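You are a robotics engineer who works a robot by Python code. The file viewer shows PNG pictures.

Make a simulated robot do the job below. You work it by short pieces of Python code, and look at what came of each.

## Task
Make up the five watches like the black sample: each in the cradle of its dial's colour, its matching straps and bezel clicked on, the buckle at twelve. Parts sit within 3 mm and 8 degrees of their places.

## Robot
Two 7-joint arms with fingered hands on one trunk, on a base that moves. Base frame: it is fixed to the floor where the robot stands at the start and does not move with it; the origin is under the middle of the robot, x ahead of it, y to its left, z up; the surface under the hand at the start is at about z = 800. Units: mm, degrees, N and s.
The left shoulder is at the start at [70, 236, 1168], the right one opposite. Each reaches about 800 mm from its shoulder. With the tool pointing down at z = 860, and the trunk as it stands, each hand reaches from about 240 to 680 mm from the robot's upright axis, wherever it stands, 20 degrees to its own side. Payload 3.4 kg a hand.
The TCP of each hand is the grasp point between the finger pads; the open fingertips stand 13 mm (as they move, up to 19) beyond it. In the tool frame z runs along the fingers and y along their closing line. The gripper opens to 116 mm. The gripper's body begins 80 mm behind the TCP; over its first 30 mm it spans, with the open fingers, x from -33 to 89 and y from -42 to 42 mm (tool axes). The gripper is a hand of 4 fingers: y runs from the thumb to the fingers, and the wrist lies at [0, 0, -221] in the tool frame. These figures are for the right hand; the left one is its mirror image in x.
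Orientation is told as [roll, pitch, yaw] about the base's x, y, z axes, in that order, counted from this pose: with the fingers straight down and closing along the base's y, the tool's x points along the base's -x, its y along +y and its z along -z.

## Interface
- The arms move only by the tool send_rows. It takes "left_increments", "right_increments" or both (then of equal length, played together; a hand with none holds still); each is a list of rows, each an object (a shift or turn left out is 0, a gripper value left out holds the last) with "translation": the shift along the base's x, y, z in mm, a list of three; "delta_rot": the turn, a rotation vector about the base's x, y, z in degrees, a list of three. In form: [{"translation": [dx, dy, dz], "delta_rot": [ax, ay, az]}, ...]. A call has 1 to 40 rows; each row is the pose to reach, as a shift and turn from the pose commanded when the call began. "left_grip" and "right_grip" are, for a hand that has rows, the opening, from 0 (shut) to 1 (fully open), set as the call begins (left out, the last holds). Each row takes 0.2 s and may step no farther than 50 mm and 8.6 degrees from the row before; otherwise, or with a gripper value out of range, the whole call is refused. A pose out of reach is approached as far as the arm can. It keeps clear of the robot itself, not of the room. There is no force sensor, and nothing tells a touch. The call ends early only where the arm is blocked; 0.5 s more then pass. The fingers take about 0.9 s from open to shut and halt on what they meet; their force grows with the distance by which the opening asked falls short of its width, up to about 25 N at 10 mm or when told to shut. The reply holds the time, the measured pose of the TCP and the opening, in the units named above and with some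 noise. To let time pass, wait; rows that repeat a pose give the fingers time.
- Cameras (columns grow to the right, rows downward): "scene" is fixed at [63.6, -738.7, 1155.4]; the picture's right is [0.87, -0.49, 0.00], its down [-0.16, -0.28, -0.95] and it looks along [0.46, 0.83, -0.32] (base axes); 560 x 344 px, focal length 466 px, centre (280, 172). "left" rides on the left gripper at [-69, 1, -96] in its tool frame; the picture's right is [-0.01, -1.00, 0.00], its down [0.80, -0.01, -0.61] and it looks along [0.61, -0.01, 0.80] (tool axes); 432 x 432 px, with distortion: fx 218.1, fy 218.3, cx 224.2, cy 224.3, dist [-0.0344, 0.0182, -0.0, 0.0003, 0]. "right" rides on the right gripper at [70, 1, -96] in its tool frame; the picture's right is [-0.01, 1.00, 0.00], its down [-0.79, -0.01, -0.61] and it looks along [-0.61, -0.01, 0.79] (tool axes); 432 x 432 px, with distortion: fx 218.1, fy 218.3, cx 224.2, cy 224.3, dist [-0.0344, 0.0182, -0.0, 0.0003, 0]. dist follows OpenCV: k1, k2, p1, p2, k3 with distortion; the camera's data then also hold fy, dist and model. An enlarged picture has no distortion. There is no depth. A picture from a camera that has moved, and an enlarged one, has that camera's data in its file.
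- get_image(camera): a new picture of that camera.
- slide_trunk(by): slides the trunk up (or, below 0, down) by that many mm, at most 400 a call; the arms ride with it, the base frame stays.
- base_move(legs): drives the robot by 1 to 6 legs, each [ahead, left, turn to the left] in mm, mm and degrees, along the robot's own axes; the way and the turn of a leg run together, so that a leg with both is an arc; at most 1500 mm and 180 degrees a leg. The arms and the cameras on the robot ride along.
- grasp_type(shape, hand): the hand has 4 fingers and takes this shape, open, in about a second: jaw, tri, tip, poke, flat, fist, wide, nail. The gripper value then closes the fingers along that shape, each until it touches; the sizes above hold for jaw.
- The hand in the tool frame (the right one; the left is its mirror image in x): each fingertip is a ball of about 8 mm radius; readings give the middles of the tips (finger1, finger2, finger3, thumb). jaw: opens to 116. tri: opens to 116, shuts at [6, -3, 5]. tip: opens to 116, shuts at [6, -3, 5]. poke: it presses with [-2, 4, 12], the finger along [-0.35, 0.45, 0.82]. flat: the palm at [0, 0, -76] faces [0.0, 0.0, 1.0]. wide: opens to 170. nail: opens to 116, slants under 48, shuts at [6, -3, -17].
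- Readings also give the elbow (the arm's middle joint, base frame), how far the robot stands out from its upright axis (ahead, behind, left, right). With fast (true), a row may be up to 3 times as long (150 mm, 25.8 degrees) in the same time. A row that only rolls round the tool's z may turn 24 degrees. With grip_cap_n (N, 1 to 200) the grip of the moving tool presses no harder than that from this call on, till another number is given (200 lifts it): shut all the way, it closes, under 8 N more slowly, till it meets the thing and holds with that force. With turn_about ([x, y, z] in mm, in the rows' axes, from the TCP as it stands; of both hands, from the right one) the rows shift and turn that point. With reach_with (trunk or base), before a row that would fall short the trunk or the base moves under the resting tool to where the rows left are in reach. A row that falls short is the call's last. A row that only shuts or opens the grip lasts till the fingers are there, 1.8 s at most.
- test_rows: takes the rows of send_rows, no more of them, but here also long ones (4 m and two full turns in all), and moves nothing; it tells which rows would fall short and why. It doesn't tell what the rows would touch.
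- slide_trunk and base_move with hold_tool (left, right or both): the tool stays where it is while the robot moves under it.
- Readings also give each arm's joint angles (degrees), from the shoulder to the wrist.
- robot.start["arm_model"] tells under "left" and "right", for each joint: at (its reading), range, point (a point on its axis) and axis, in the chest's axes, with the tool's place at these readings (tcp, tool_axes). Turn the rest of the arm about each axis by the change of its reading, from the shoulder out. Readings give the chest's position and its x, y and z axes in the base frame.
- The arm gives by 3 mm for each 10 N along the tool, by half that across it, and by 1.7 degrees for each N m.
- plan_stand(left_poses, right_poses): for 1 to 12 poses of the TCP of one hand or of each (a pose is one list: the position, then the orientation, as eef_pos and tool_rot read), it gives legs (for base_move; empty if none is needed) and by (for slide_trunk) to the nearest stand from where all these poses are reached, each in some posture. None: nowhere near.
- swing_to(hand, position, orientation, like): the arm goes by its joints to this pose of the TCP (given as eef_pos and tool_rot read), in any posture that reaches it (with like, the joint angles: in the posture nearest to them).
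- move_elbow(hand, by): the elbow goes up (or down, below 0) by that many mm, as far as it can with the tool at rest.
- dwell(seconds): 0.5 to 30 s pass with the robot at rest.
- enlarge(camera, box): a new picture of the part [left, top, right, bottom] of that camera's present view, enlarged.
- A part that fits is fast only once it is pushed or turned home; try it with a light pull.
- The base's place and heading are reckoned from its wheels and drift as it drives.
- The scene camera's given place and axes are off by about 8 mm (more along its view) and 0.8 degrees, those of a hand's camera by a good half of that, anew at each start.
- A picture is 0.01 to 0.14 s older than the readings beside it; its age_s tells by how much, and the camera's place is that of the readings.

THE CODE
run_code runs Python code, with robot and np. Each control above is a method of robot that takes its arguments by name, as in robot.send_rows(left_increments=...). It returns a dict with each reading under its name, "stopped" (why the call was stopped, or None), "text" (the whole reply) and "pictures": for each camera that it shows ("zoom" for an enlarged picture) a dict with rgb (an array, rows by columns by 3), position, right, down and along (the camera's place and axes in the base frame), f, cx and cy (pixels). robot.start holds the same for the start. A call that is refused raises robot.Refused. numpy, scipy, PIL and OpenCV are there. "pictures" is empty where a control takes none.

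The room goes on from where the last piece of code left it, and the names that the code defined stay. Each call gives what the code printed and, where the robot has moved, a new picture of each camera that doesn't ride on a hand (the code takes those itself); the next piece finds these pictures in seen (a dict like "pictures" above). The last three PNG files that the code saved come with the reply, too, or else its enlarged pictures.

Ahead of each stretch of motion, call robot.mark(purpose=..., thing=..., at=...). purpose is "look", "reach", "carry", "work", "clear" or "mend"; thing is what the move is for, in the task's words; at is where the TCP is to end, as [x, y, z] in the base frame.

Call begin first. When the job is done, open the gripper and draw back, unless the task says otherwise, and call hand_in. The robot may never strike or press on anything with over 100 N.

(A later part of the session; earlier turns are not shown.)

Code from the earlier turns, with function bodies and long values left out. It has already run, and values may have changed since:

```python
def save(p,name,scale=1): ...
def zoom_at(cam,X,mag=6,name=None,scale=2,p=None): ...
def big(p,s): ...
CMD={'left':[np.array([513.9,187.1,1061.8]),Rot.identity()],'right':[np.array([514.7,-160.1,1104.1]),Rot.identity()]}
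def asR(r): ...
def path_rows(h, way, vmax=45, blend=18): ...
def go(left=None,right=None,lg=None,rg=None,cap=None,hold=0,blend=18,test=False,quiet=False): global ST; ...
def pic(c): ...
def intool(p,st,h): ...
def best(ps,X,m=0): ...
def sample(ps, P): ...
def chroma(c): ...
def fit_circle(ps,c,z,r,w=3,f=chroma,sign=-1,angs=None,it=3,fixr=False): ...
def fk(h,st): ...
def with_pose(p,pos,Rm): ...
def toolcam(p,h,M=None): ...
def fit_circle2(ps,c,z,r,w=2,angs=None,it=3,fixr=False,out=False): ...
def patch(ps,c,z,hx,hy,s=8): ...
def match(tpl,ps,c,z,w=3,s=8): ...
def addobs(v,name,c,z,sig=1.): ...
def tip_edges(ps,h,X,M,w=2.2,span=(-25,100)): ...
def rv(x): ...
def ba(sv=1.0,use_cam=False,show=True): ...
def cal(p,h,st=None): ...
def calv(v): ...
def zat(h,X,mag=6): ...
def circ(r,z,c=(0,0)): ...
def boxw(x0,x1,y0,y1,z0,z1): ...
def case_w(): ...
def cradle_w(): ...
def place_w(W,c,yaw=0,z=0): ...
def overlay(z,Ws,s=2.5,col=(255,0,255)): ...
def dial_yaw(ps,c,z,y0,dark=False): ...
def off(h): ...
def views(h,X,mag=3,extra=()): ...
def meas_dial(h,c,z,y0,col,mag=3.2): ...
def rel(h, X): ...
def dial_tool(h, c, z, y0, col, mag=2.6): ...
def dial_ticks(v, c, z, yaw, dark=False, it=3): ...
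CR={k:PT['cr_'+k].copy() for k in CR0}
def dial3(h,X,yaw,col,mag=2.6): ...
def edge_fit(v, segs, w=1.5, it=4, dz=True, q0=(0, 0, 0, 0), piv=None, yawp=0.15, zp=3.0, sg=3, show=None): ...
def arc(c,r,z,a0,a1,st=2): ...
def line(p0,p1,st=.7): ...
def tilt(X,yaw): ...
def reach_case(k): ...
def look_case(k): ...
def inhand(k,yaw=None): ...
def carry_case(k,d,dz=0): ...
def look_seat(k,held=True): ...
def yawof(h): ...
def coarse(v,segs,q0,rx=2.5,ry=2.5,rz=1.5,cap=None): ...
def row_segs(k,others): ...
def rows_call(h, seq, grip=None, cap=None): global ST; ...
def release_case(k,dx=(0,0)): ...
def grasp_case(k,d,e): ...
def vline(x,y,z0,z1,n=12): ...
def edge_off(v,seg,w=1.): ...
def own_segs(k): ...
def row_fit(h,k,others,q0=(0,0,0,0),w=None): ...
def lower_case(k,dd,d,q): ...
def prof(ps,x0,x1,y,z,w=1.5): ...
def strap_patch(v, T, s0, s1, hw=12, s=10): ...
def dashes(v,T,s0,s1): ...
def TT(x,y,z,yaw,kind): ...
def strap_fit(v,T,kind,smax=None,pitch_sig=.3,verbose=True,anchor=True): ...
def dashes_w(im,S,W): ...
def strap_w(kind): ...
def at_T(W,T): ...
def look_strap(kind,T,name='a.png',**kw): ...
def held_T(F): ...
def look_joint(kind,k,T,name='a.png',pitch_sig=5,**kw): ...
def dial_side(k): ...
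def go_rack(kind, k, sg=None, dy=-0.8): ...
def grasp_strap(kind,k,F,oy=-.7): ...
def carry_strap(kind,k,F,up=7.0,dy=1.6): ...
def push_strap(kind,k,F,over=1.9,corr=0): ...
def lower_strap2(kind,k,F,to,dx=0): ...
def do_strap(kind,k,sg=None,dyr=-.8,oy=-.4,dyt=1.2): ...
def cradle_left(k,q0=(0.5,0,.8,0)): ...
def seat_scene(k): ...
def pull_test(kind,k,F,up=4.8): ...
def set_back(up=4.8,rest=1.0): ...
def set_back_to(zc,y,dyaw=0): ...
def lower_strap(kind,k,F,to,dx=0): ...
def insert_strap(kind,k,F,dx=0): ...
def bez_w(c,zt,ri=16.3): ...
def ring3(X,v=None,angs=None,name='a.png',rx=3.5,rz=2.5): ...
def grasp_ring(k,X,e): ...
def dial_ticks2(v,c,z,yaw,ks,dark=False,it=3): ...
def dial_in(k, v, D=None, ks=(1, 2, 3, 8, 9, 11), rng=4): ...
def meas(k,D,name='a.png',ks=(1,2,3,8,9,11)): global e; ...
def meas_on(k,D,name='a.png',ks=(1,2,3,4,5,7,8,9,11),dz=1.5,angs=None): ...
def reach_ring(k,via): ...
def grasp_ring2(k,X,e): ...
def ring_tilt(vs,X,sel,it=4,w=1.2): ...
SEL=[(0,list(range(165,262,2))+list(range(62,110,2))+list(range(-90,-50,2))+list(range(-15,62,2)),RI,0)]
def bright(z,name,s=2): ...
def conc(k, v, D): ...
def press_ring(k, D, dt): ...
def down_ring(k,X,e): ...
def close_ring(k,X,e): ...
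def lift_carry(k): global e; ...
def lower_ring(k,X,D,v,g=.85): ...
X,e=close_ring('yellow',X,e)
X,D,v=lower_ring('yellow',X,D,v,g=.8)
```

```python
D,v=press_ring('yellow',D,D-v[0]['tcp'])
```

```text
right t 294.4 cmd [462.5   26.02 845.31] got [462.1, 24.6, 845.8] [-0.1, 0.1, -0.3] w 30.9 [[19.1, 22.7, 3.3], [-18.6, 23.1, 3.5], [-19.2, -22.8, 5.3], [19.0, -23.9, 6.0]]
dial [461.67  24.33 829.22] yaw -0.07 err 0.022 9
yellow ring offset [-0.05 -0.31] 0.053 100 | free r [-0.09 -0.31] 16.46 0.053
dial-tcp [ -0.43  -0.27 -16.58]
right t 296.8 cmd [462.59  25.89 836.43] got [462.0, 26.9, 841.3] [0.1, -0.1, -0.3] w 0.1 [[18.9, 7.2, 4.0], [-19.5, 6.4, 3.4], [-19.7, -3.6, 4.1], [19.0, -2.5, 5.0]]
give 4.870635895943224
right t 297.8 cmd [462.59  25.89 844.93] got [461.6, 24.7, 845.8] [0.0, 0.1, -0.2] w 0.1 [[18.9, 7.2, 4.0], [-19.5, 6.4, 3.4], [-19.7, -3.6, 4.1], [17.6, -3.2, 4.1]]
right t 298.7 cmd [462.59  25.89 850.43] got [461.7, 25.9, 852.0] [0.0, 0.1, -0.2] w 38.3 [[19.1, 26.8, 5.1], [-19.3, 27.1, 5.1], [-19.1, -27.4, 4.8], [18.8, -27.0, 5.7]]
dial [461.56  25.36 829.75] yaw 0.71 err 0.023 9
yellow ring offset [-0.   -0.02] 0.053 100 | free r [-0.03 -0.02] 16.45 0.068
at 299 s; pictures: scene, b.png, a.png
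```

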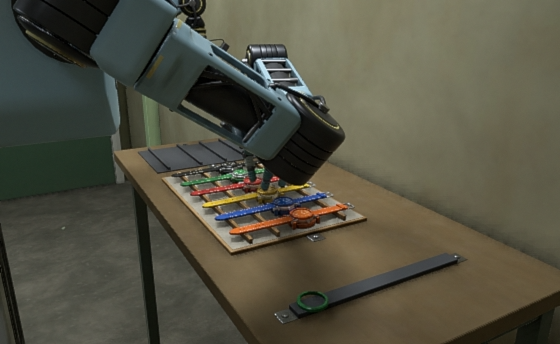

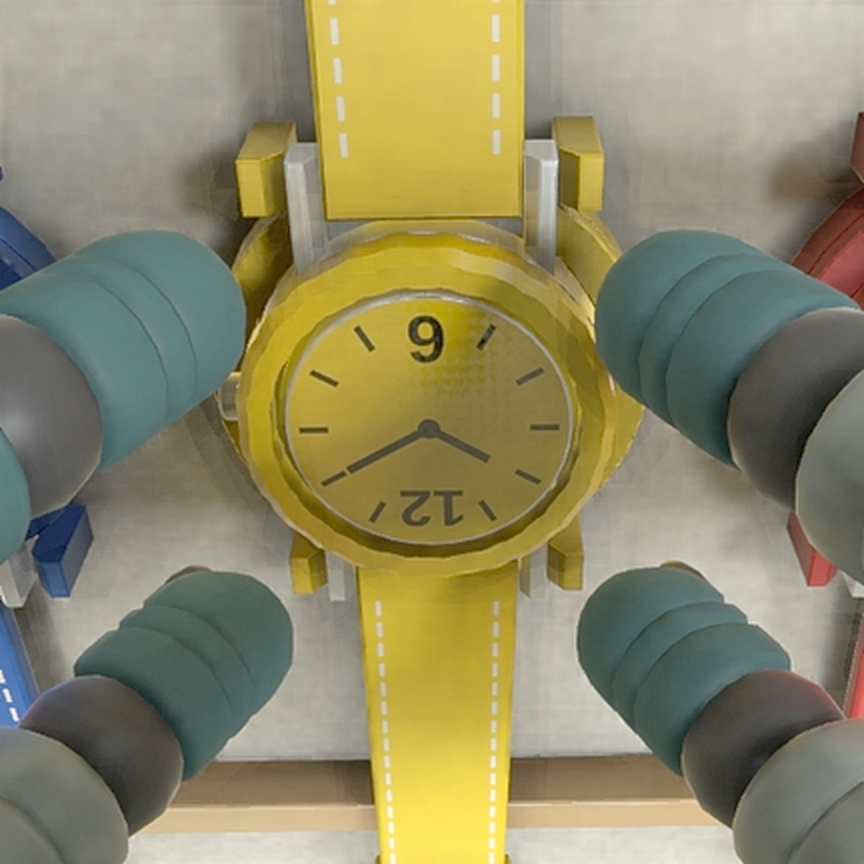

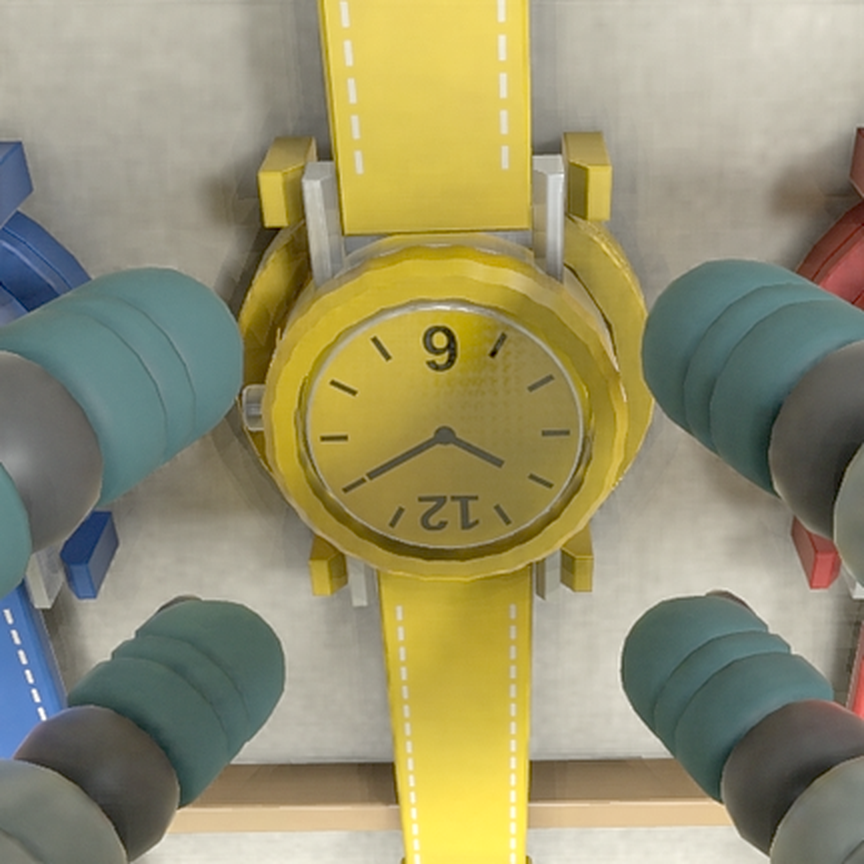

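```python
p=CMD['right'][0].copy()
X,e,v=reach_ring('green',[(p+[-4,-12,12],0)])
```

```text
right t 301.9 cmd [ 351.4 -313.   827. ] got [350.7, -313.5, 827.4] [0.0, 0.1, -0.3] w 39.5 [[19.0, 28.2, 3.8], [-19.2, 28.1, 5.4], [-19.0, -29.1, 6.0], [19.3, -28.2, 5.2]]
ring top [ 350.28 -312.9   814.18] rel [ -0.42   0.6  -13.22] err 0.053 117
at 302 s; pictures: scene, a.png
```

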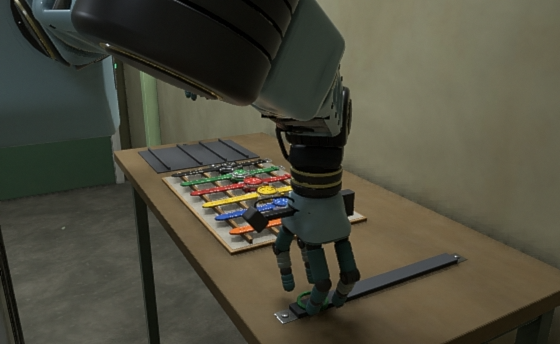

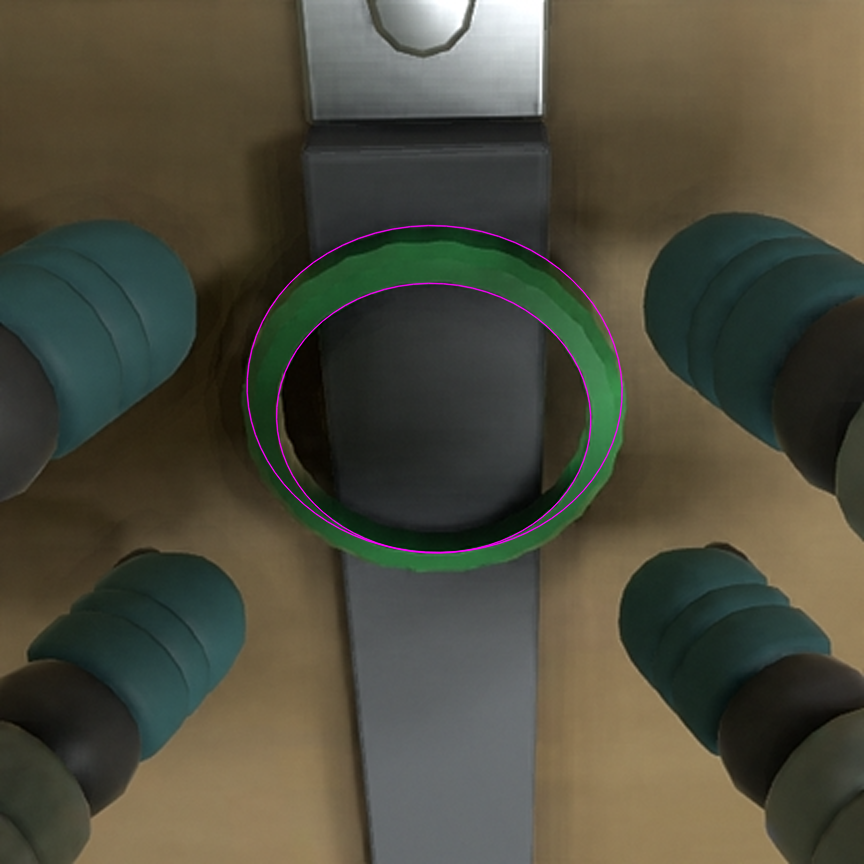

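```python
X,e=down_ring('green',X,e-[0,0,.2])
X,e=close_ring('green',X,e)
```

```text
right t 303.1 cmd [ 351.33 -312.75  815.48] got [349.9, -312.2, 816.3] [0.0, 0.1, -0.2] w 31.7 [[19.2, 23.3, 4.9], [-19.2, 22.9, 4.9], [-19.0, -24.0, 5.8], [19.1, -23.4, 5.0]]
ring top [ 348.29 -311.83  814.7 ] rel [-1.61  0.37 -1.6 ] err 0.059 117
right t 304.2 cmd [ 350.96 -312.6   815.48] got [349.8, -312.4, 816.3] [0.0, 0.1, -0.3] w 23.4 [[18.8, 17.9, 4.1], [-18.7, 18.2, 3.8], [-18.9, -17.2, 4.0], [19.2, -19.7, 3.9]]
ring top [ 348.8  -312.63  815.12] rel [-1.   -0.23 -1.18] err 0.097 114
tilt [0.54 0.28] 0.08259529476539917
at 304 s; pictures: scene, a.png
```

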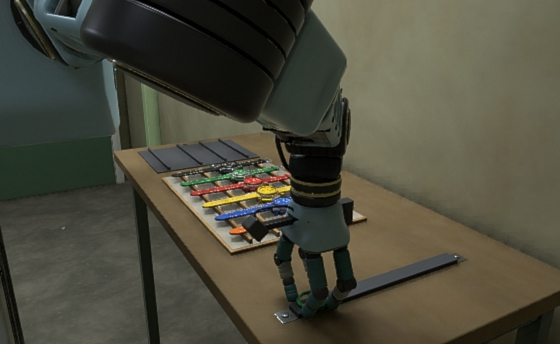

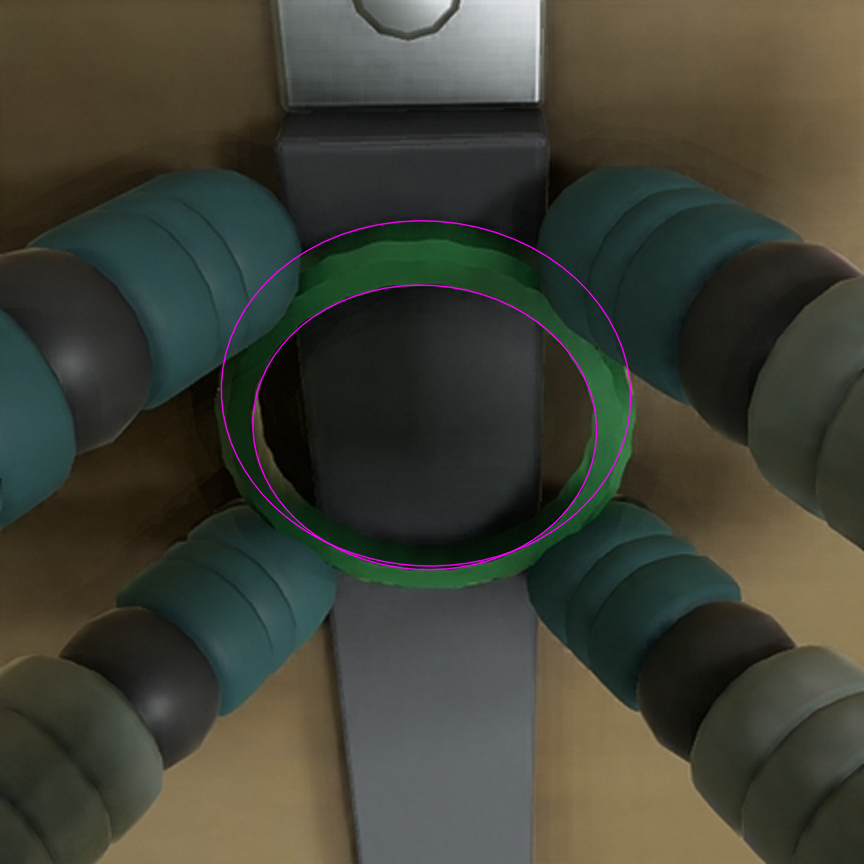

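```python
p=CMD['right'][0].copy(); tgt=np.array([463,152.6,837.])
r=go(right=[(np.array([p[0]+7,p[1]+18,862]),0),(np.array([tgt[0]-4,tgt[1]-14,864]),0),(tgt-[0,0,5],0,50)],test=True)
```

```text
14 every row is in reach
right fingertips at the last pose, as now bent (base frame): [[444.0, 170.0, 829.0], [482.0, 170.0, 829.0], [482.0, 134.0, 829.0], [444.0, 133.0, 829.0]]
at 304 s; pictures: scene
```

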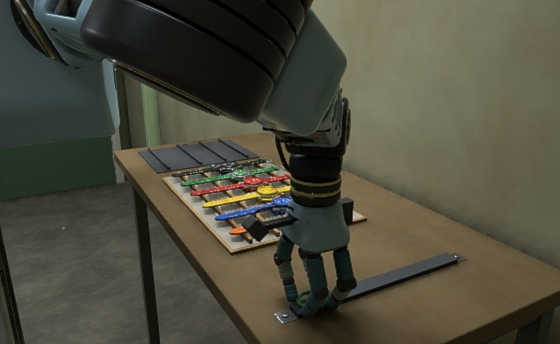

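```python
X,D,v=lift_carry('green')
```

```text
right t 305.4 cmd [ 350.96 -312.6   829.48] got [350.3, -313.6, 831.3] [0.0, 0.1, -0.2] w 23.5 [[19.0, 18.8, 4.3], [-18.9, 18.9, 4.2], [-18.8, -18.7, 4.8], [19.2, -19.7, 3.9]]
ring top [ 349.21 -313.56  829.92] rel [-1.09  0.04 -1.38] err 0.053 110
tilt [0.33 0.22] 0.07057669445950232
right t 308.6 cmd [463.13 152.18 837.68] got [464.8, 151.8, 839.4] [-0.2, 0.1, -0.2] w 23.4 [[19.2, 17.6, 3.7], [-19.4, 17.0, 3.6], [-19.5, -18.1, 3.1], [18.6, -18.1, 4.3]]
ring top [463.96 151.35 837.77] rel [-0.84 -0.45 -1.63] err 0.098 104
dial [462.7  152.49 828.61] yaw -0.17 err 0.019 6
ring-dial [ 1.25 -1.14  9.15]
tilt [-0.39  0.53] 0.07902776878528428
at 309 s; pictures: scene, a.png
```

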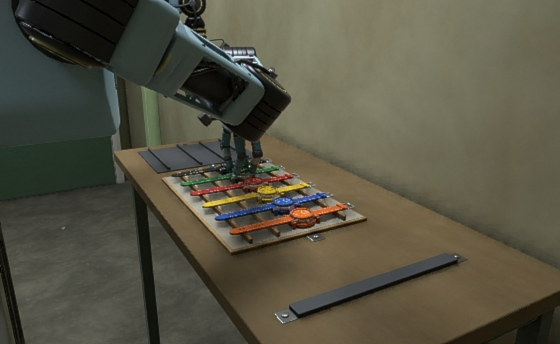

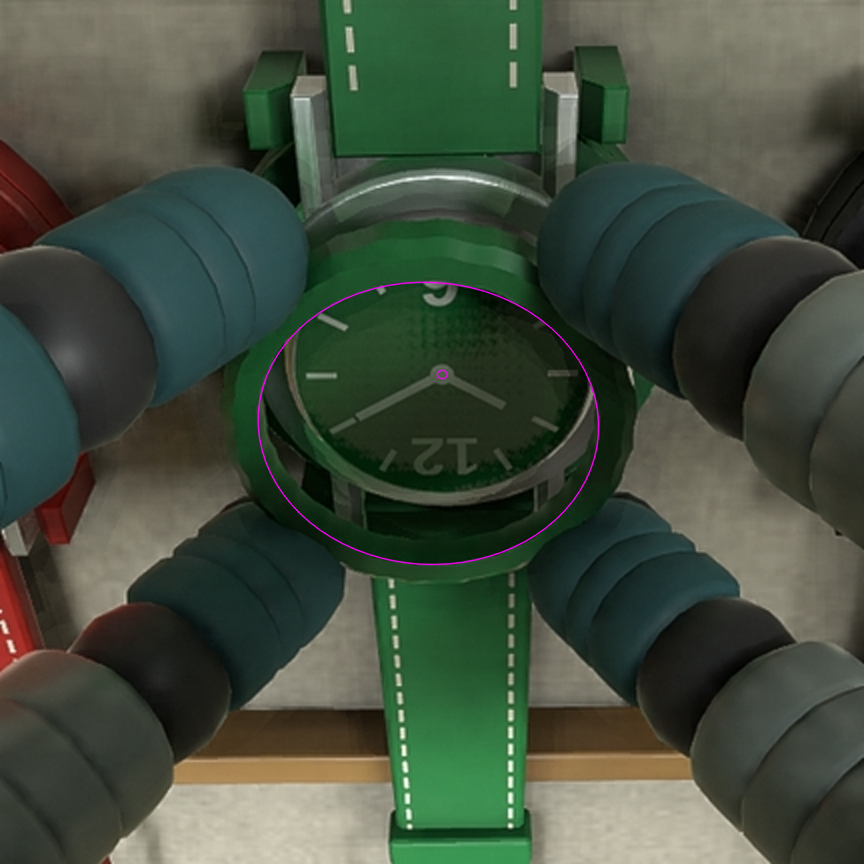

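```python
p=CMD['right'][0].copy(); d=np.array([-.75,.95,0])
rows_call('right',[(p+d+[0,0,-2],0),(p+d+[0,0,-3.2],0),(p+d+[0,0,-4.6],0),(p+d+[0,0,-5.9],0)])
X,D,v=meas('green',D,ks=(1,2,3,4,8,9,11)); q,er,pts=ring_tilt(v,X,SEL); print('tilt',q[3:],er,'dial-tcp',D-v[0]['tcp'])
```

```text
right t 310.9 cmd [462.38 153.13 831.78] got [462.0, 153.3, 832.9] [0.0, 0.1, -0.2] w 22.7 [[19.2, 17.6, 3.7], [-19.8, 18.0, 4.3], [-19.5, -18.1, 3.1], [18.3, -19.0, 4.0]]
ring top [461.6  153.23 830.85] rel [-0.4  -0.07 -2.05] err 0.1 100
dial [461.59 153.14 829.1 ] yaw -0.01 err 0.03 7
ring-dial [0.01 0.09 1.75]
tilt [-2.26  0.86] 0.09173948941894672 dial-tcp [-0.41 -0.16 -3.8 ]
at 311 s; pictures: scene, a.png
```

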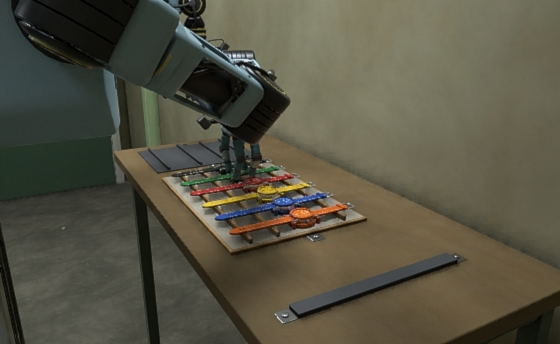

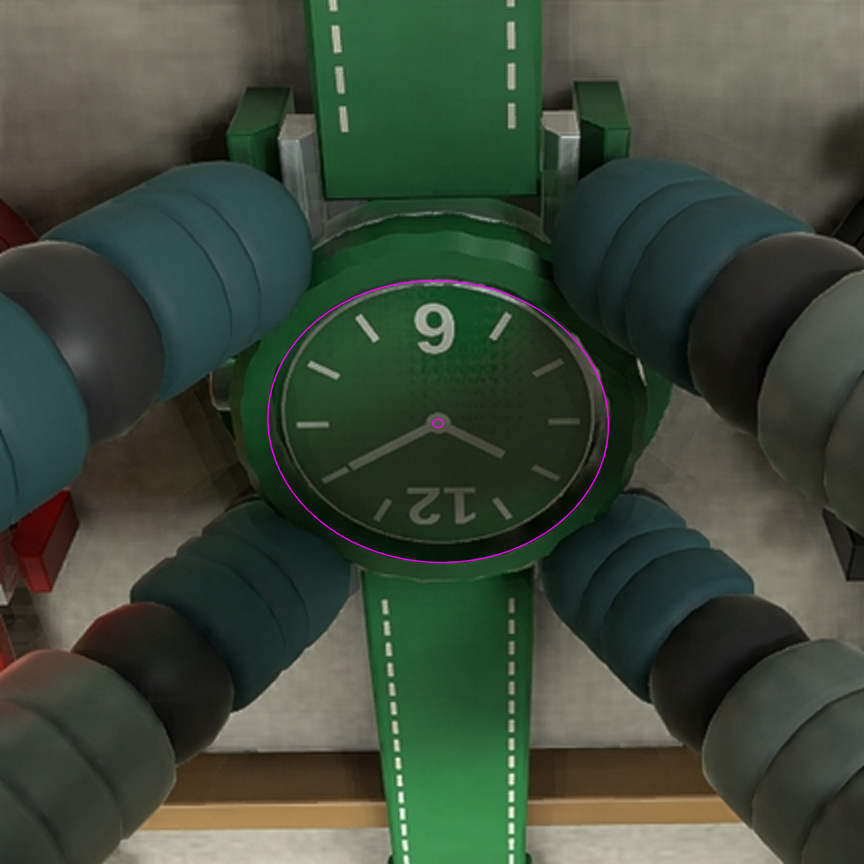

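```python
D,v=press_ring('green',D,D-v[0]['tcp'])
```

```text
right t 312.8 cmd [462.47 153.35 844.58] got [461.8, 152.0, 845.2] [0.0, 0.1, -0.3] w 31.8 [[19.4, 22.2, 4.0], [-19.2, 23.1, 4.2], [-18.5, -23.5, 3.8], [18.4, -23.2, 3.5]]
dial [462.09 151.57 829.32] yaw -0.06 err 0.024 9
green ring offset [-0.38 -0.34] 0.055 99 | free r [-0.45 -0.3 ] 16.49 0.053
dial-tcp [  0.29  -0.43 -15.88]
right t 315.4 cmd [462.92 153.13 836.4 ] got [463.3, 153.5, 841.8] [0.3, 0.2, -0.3] w 0.0 [[19.2, 4.1, 4.4], [-19.0, 5.2, 5.1], [-18.6, -5.3, 3.7], [18.9, -5.6, 4.0]]
give 5.396834874200749
right t 316.3 cmd [462.92 153.13 844.9 ] got [463.1, 153.3, 845.4] [0.1, 0.1, -0.3] w 0.0 [[18.6, 4.5, 5.2], [-19.0, 5.2, 5.1], [-18.6, -5.3, 3.7], [18.9, -5.6, 4.0]]
right t 317.2 cmd [462.92 153.13 850.4 ] got [461.5, 153.1, 850.0] [0.1, 0.1, -0.3] w 38.7 [[19.1, 28.2, 5.3], [-18.0, 28.2, 4.2], [-19.0, -26.9, 4.9], [18.6, -27.3, 4.9]]
dial [460.8  152.99 828.29] yaw 0.03 err 0.017 9
green ring offset [ 0.01 -0.03] 0.054 101 | free r [-0.02 -0.01] 16.45 0.091
at 317 s; pictures: scene, b.png, a.png
```

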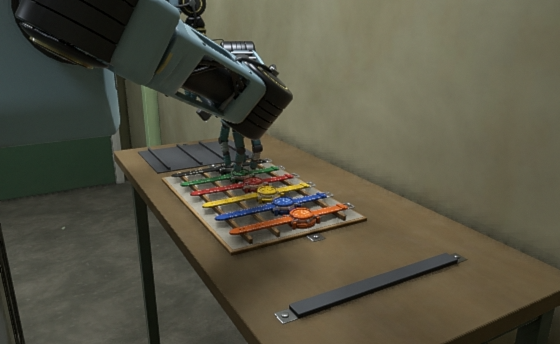

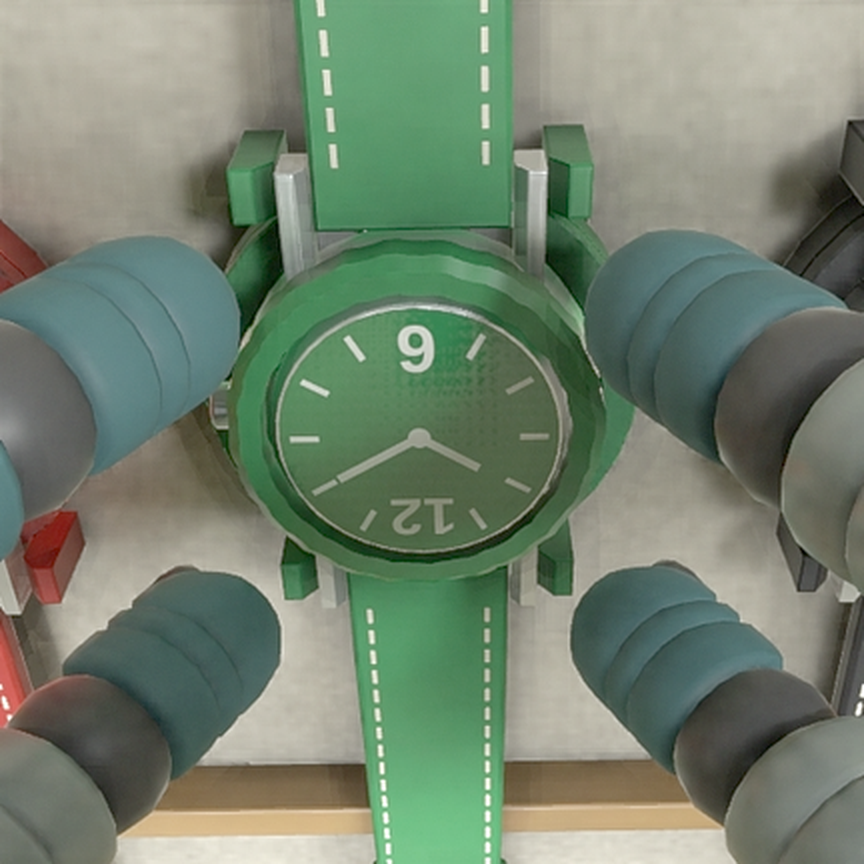

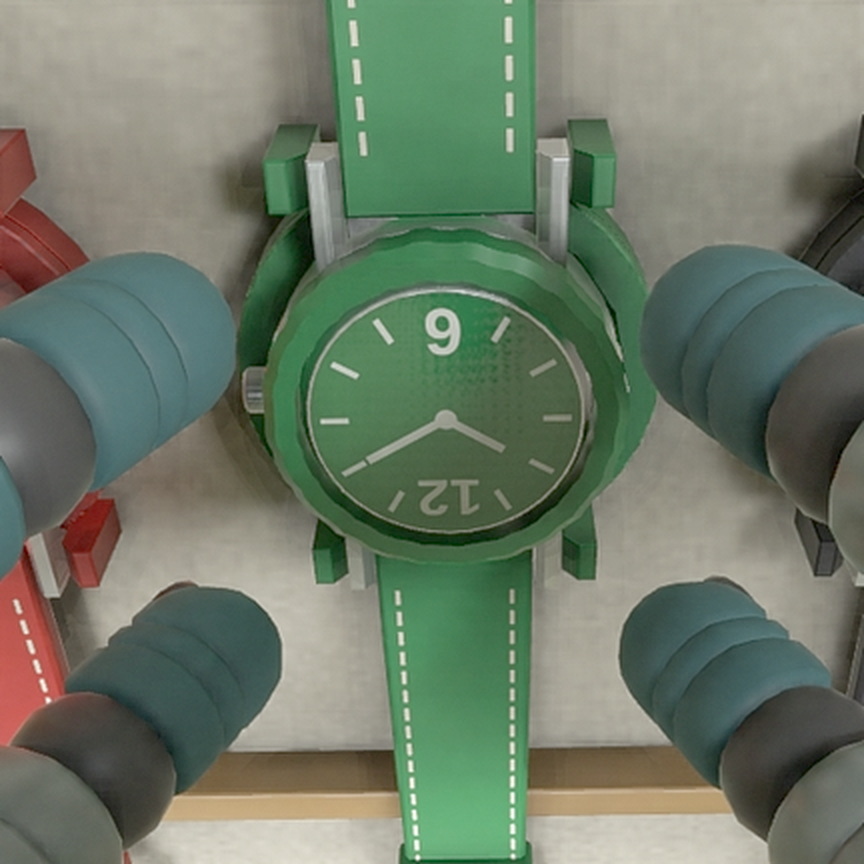

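```python
p=CMD['right'][0].copy(); t=np.array([462.7,-39.0,844.])
robot.mark(purpose='reach',thing='blue bezel (light pull)',at=[462.7,-39.2,832.5])
go(right=[(p+[0,-14,10],0),(t+[0,14,17],0),(t,0,50)],rg=33/116)
D=np.array([*CR['blue'][:2],829.]); v=views('right',D,2.8); D,yw=dial_in('blue',v,D,ks=(1,2,3,4,5,7,8,9,11)); conc('blue',v,D); dt=D-v[0]['tcp']; print(dt); bright(v[0],'a.png')
```

```text
right t 319.1 cmd [462.7 -39.  844. ] got [462.4, -41.2, 844.0] [0.2, 0.1, -0.2] w 33.0 [[18.8, 24.4, 5.6], [-19.4, 23.5, 4.7], [-18.7, -24.2, 5.2], [18.9, -24.2, 4.4]]
dial [462.22 -40.23 828.04] yaw -0.0 err 0.034 9
blue ring offset [-0.11 -0.05] 0.052 99 | free r [-0.08 -0.04] 16.41 0.092
[ -0.18   0.97 -15.96]
at 319 s; pictures: scene, a.png
```

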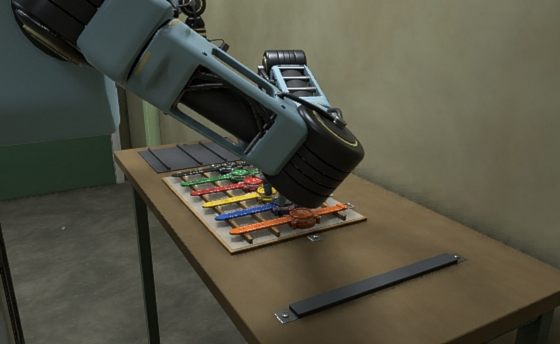

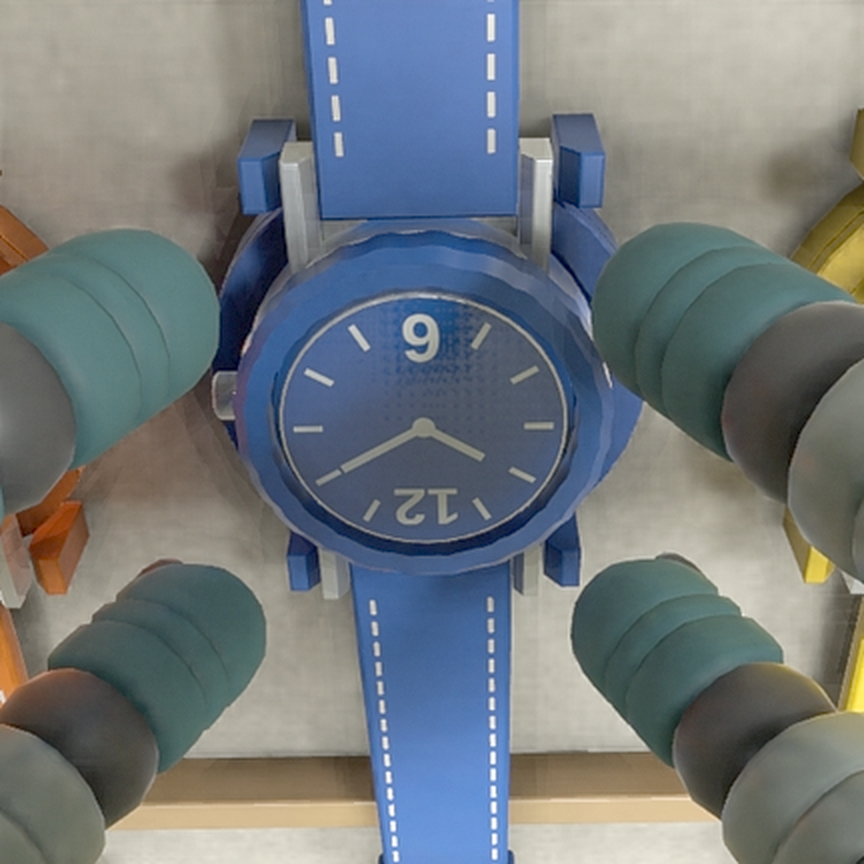

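```python
p3=CMD['right'][0].copy(); c=np.array([.1,.1,0]); dz=dt[2]+3.9
robot.mark(purpose='work',thing='blue bezel (light pull)',at=(p3+c+[0,0,dz+2.6]).round(1).tolist())
rows_call('right',[(p3+c+[0,0,dz*.45],0),(p3+c+[0,0,dz*.83],0),(p3+c+[0,0,dz],0)])
p4=CMD['right'][0].copy()
v=views('right',D,2.8); D,yw=dial_in('blue',v,D,ks=(1,2,3,4,5,7,8,9,11)); dt=D-v[0]['tcp']; print('dial-tcp',dt)
assert -5<dt[2]<-2.8 and abs(dt[0]+.7)<1.5 and abs(dt[1])<1.5
rows_call('right',[(p4,0)],grip=20/116,cap=4)
v=views('right',D,2.8); D,yw=dial_in('blue',v,D,ks=(1,2,3,4,5,7,8,9,11)); conc('blue',v,D); print('dial-tcp',D-v[0]['tcp']); bright(v[0],'b.png')
rows_call('right',[(p4+[0,0,1.2],0),(p4+[0,0,2.6],0)])
v=views('right',D,2.8); D2,yw=dial_in('blue',v,D+[0,0,1.5],ks=(1,2,3,4,5,7,8,9,11)); conc('blue',v,D2); print('dial-tcp',D2-v[0]['tcp']); bright(v[0],'a.png')
```

```text
right t 320.0 cmd [462.8  -38.9  831.94] got [461.0, -39.3, 832.8] [0.0, 0.1, -0.3] w 33.0 [[18.8, 24.4, 5.6], [-19.4, 23.5, 4.7], [-18.7, -24.2, 5.2], [18.9, -24.2, 4.4]]
dial [460.87 -39.22 828.72] yaw -0.03 err 0.035 9
dial-tcp [-0.13  0.08 -4.08]
right t 321.1 cmd [462.8  -38.9  831.94] got [461.0, -39.0, 832.9] [0.1, 0.1, -0.3] w 21.7 [[19.0, 18.3, 4.2], [-19.6, 18.2, 5.8], [-19.0, -17.7, 4.9], [19.0, -18.2, 3.9]]
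dial [460.29 -38.7  829.37] yaw 0.4 err 0.051 9
blue ring offset [-0.1   0.01] 0.095 92 | free r [0.11 0.05] 16.25 0.094
dial-tcp [-0.71  0.3  -3.53]
right t 321.9 cmd [462.8  -38.9  834.54] got [462.4, -39.4, 836.6] [0.1, 0.1, -0.2] w 21.6 [[18.7, 17.8, 4.2], [-19.6, 18.2, 5.8], [-19.0, -17.7, 4.9], [19.0, -18.2, 3.9]]
dial [461.64 -39.2  833.05] yaw 0.46 err 0.045 9
blue ring offset [-0.06 -0.  ] 0.098 89 | free r [0.08 0.01] 16.32 0.095
dial-tcp [-0.76  0.2  -3.55]
at 322 s; pictures: scene, b.png, a.png
```

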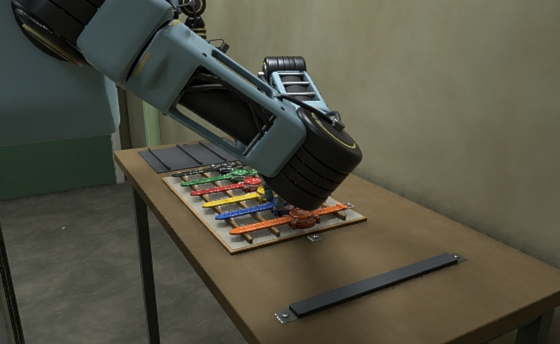

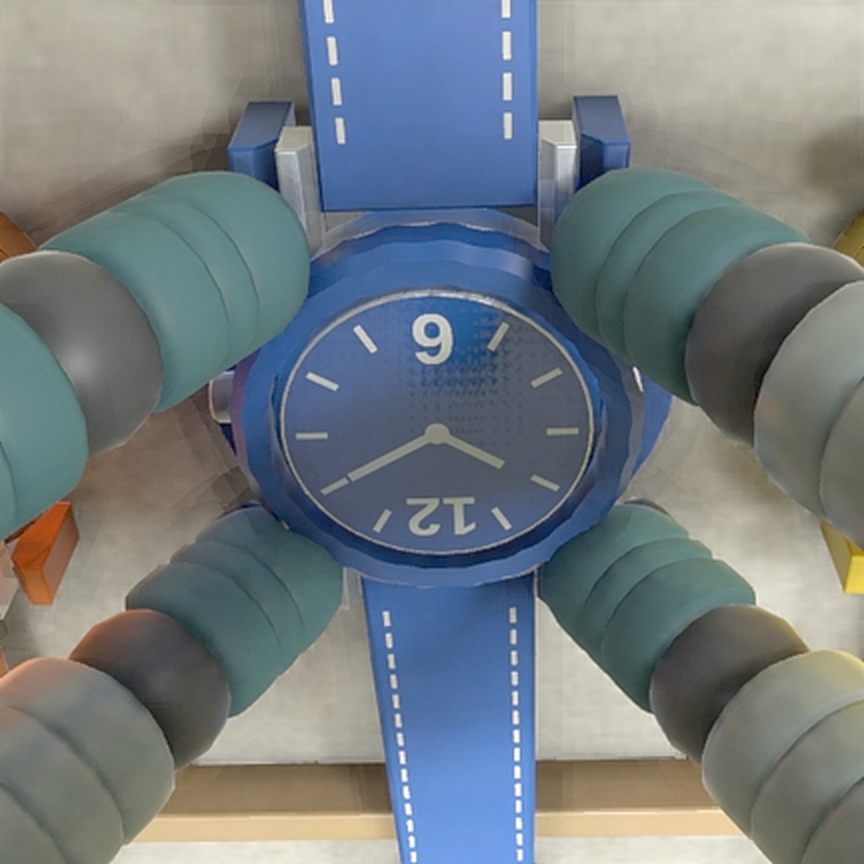

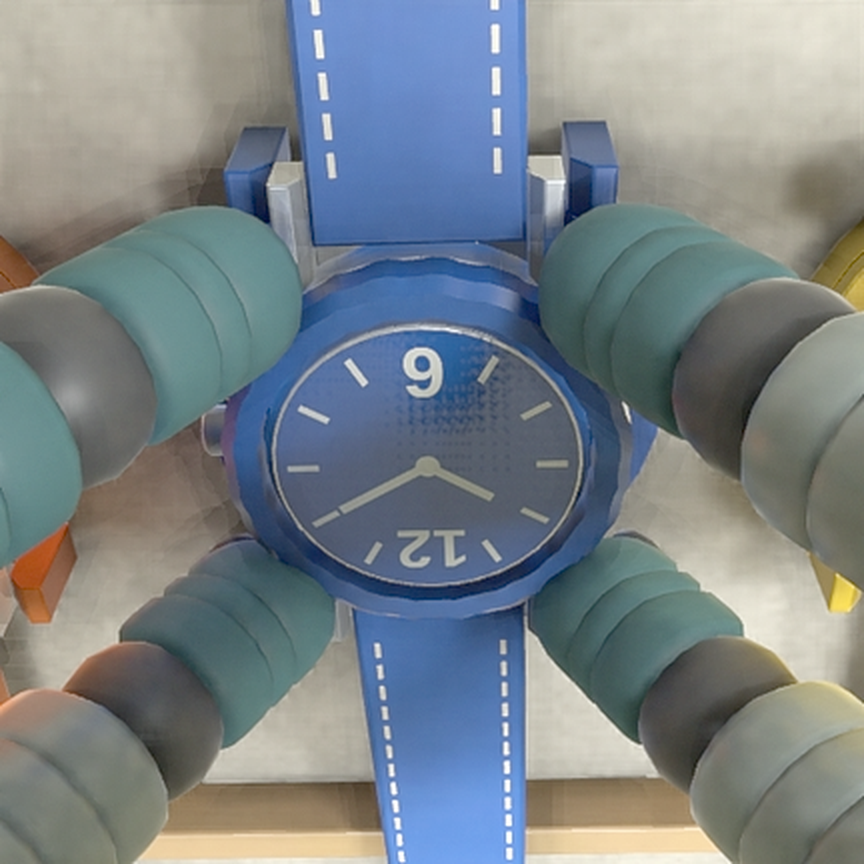

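```python
rows_call('right',[(p4+[0,.1,1.0],0),(p4+[0,.1,-.4],0)])
p=CMD['right'][0].copy(); end=np.array([420,-40,985.])
robot.mark(purpose='clear',thing='finished watches',at=end.tolist())
rows_call('right',[(p,0),(p+[0,0,3],0),(p+[0,0,14],0)],grip=40/116,cap=200)
go(right=[(p+[0,0,45],0),(end,0)],rg=1.0)
save(pic('right'),'a.png',2)
z=cal(zoom_at('scene',np.array([462,50,822.]),2.6,p=cal(pic('scene'),'scene')),'scene'); save(z,'b.png',2)
```

```text
right t 322.6 cmd [462.8  -38.8  831.54] got [462.0, -39.6, 833.8] [0.1, 0.1, -0.3] w 21.6 [[18.7, 17.8, 4.2], [-19.6, 18.2, 5.8], [-19.0, -17.7, 4.9], [19.0, -18.2, 3.9]]
right t 324.3 cmd [462.8  -38.8  845.54] got [463.0, -40.8, 846.4] [0.1, 0.0, -0.3] w 40.1 [[19.0, 28.2, 5.2], [-19.0, 27.7, 5.1], [-18.9, -28.3, 5.2], [18.2, -27.5, 4.2]]
right t 327.3 cmd [420. -40. 985.] got [419.3, -42.6, 986.1] [0.0, 0.0, 0.2] w 115.8 [[18.4, 64.8, 5.2], [-18.5, 65.7, 5.0], [-18.8, -66.0, 5.6], [18.7, -65.8, 3.9]]
at 327 s; pictures: scene, a.png, b.png
```

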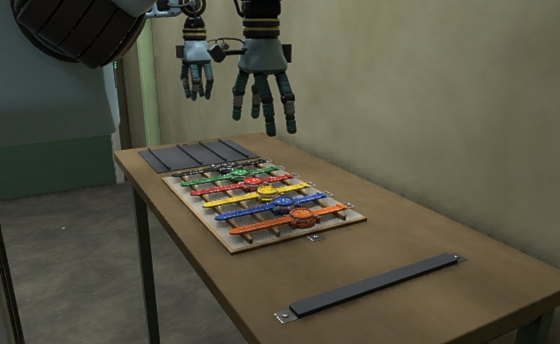

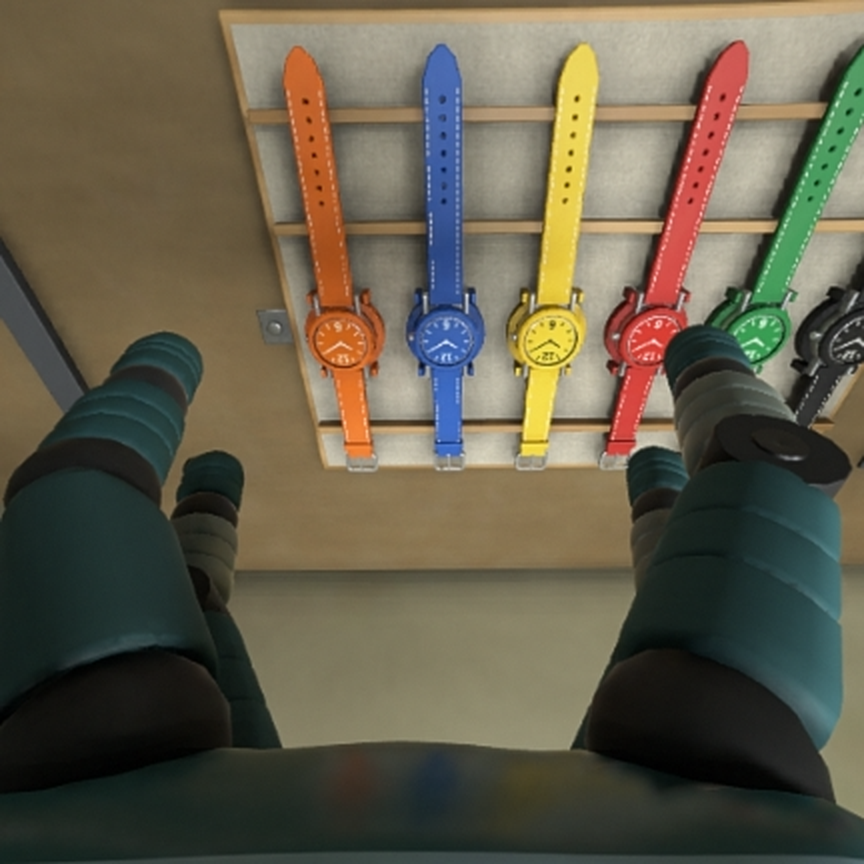

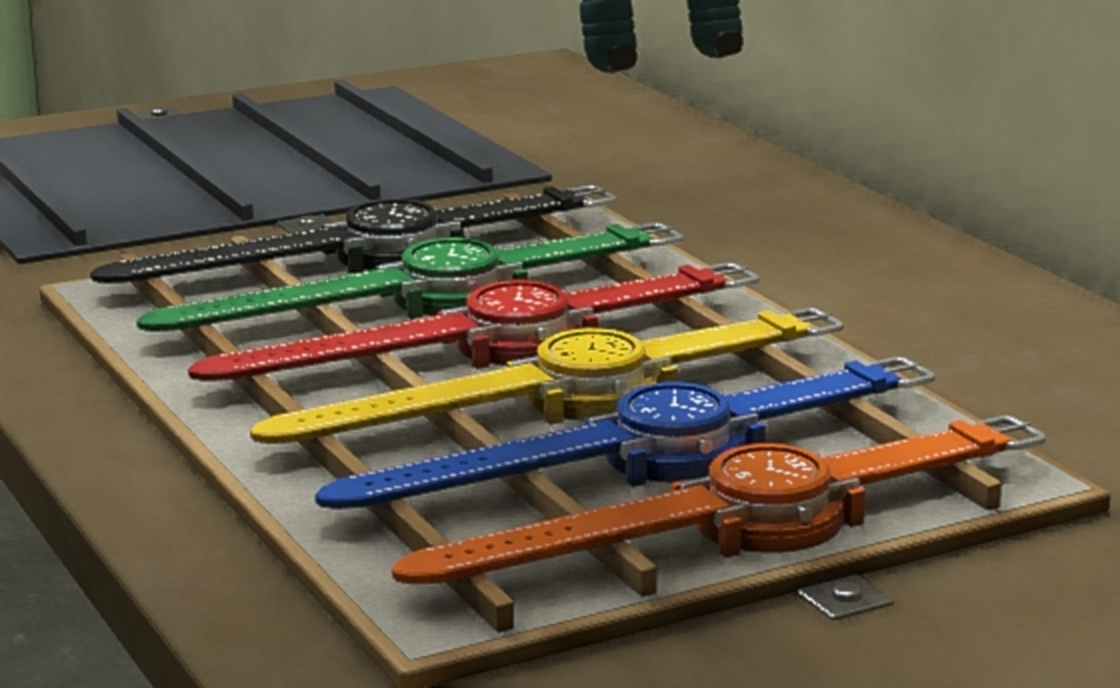

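```python
for k in ['orange','blue','yellow','red','green']:
    v=[zat('scene',CR[k]+[0,0,10])]
    t=dial_ticks2(v,CR[k][:2]+[.5,0],827.65,0,(1,2,4,5,7,8,9,11),k=='yellow'); print(k,'scene offset',(t[0]-CR[k][:2]).round(2),'r',t[1],'yaw',t[2],t[3:])
for k in ['orange','blue','yellow']:
    v=views('right',CR[k]+[0,0,11],6); D,yw=dial_in(k,v,ks=(1,2,3,4,5,7,8,9,11))
save(zat('scene',CR['blue']+[0,0,6]),'a.png',2)
save(zat('scene',CR['green']+[0,-10,6]),'b.png',2)
save(pic('left'),'c.png',2)
```

```text
orange scene offset [ 0.56 -0.49] r 12.312 yaw -0.14 (0.024, 8)
blue scene offset [0.24 0.43] r 12.347 yaw -0.04 (0.056, 8)
yellow scene offset [0.46 0.2 ] r 12.324 yaw 0.67 (0.041, 8)
red scene offset [0.51 0.29] r 12.394 yaw 0.15 (0.088, 8)
green scene offset [ 0.   -0.03] r 12.356 yaw 0.23 (0.041, 8)
dial [ 463.21 -104.28  829.76] yaw -0.06 err 0.015 9
dial [462.79 -39.4  829.63] yaw 0.12 err 0.015 9
dial [462.77  24.27 829.84] yaw 0.74 err 0.022 9
at 327 s; pictures: a.png, b.png, c.png
```

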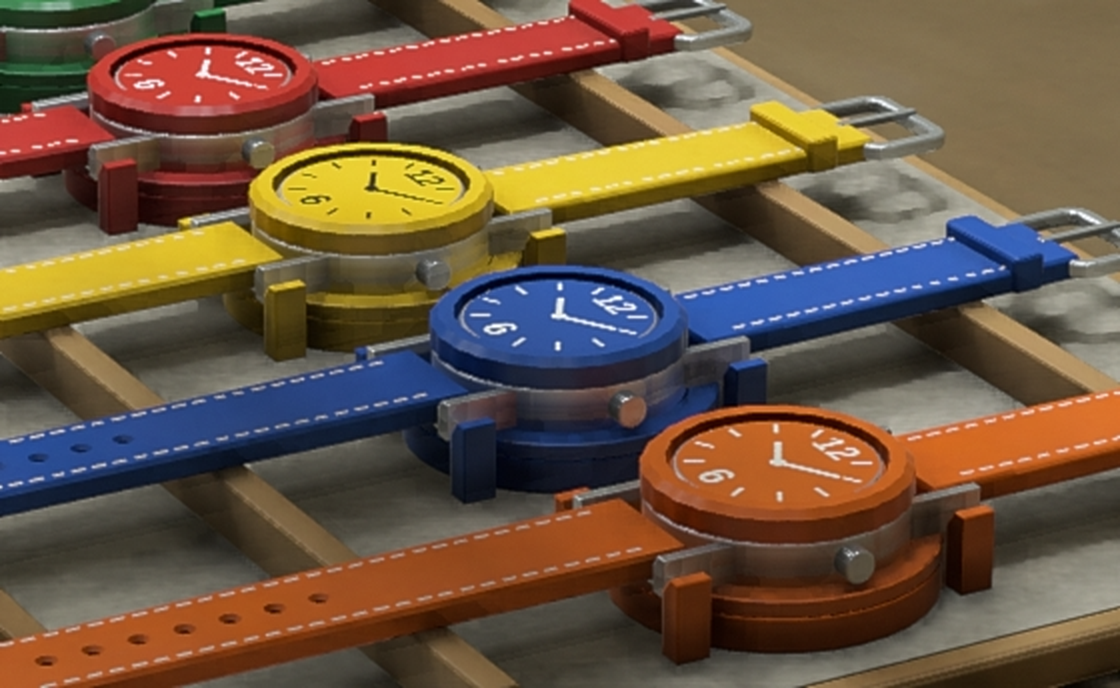

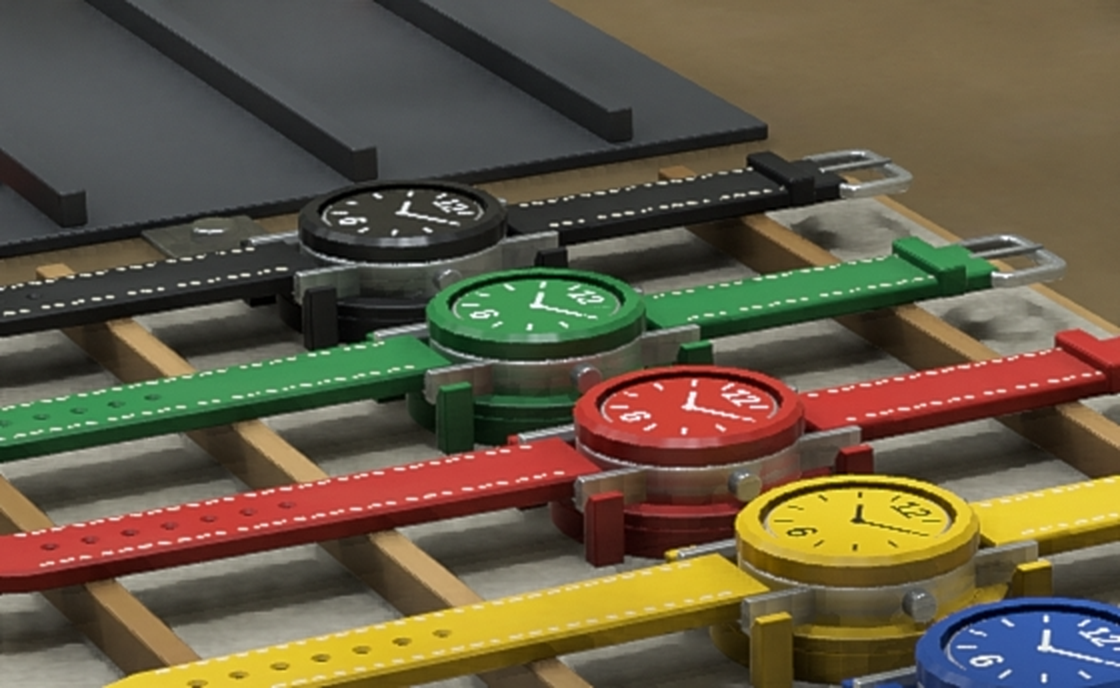

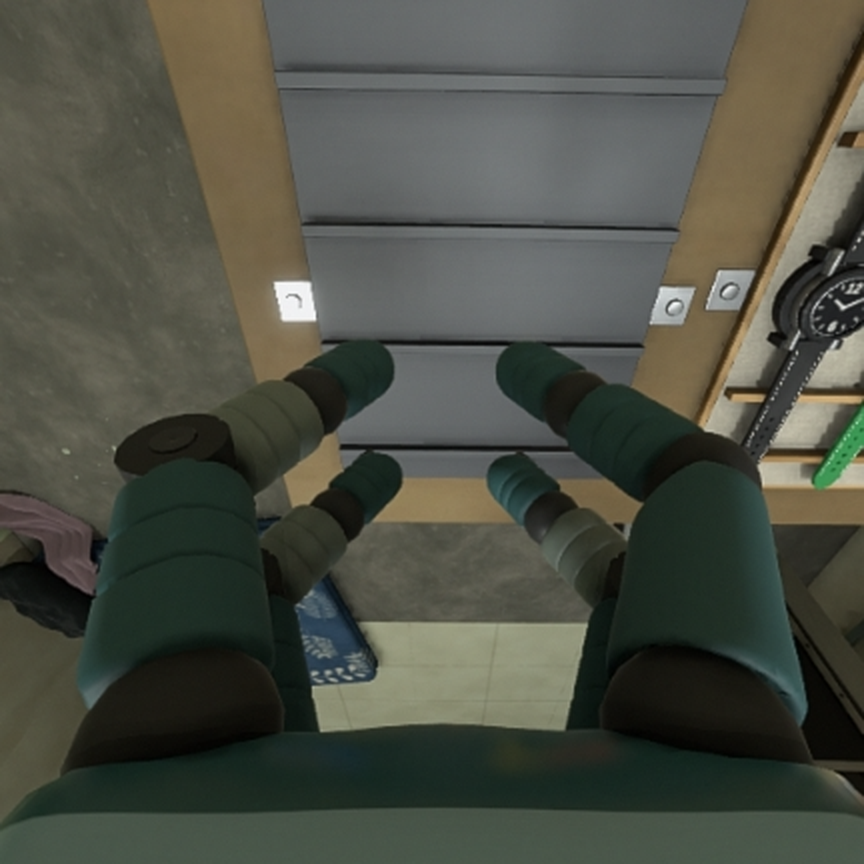

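```python
robot.mark(purpose='clear',thing='finished watches',at=CMD['left'][0].round(1).tolist())
go(left=[],lg=1.0)
```

```text
left t 328.2 cmd [470. 430. 960.] got [470.2, 428.9, 959.0] [0.0, 0.2, 0.0] w 115.2 [[-19.1, 65.6, 4.6], [18.7, 64.4, 4.4], [19.1, -65.7, 5.0], [-19.4, -65.9, 4.2]]
at 328 s; pictures: scene
```

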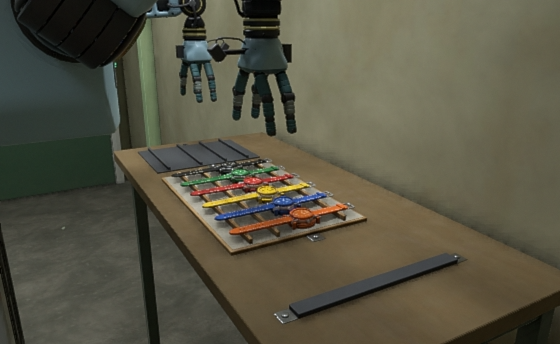

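Request:
hand_in()

```text
Handed in.
```

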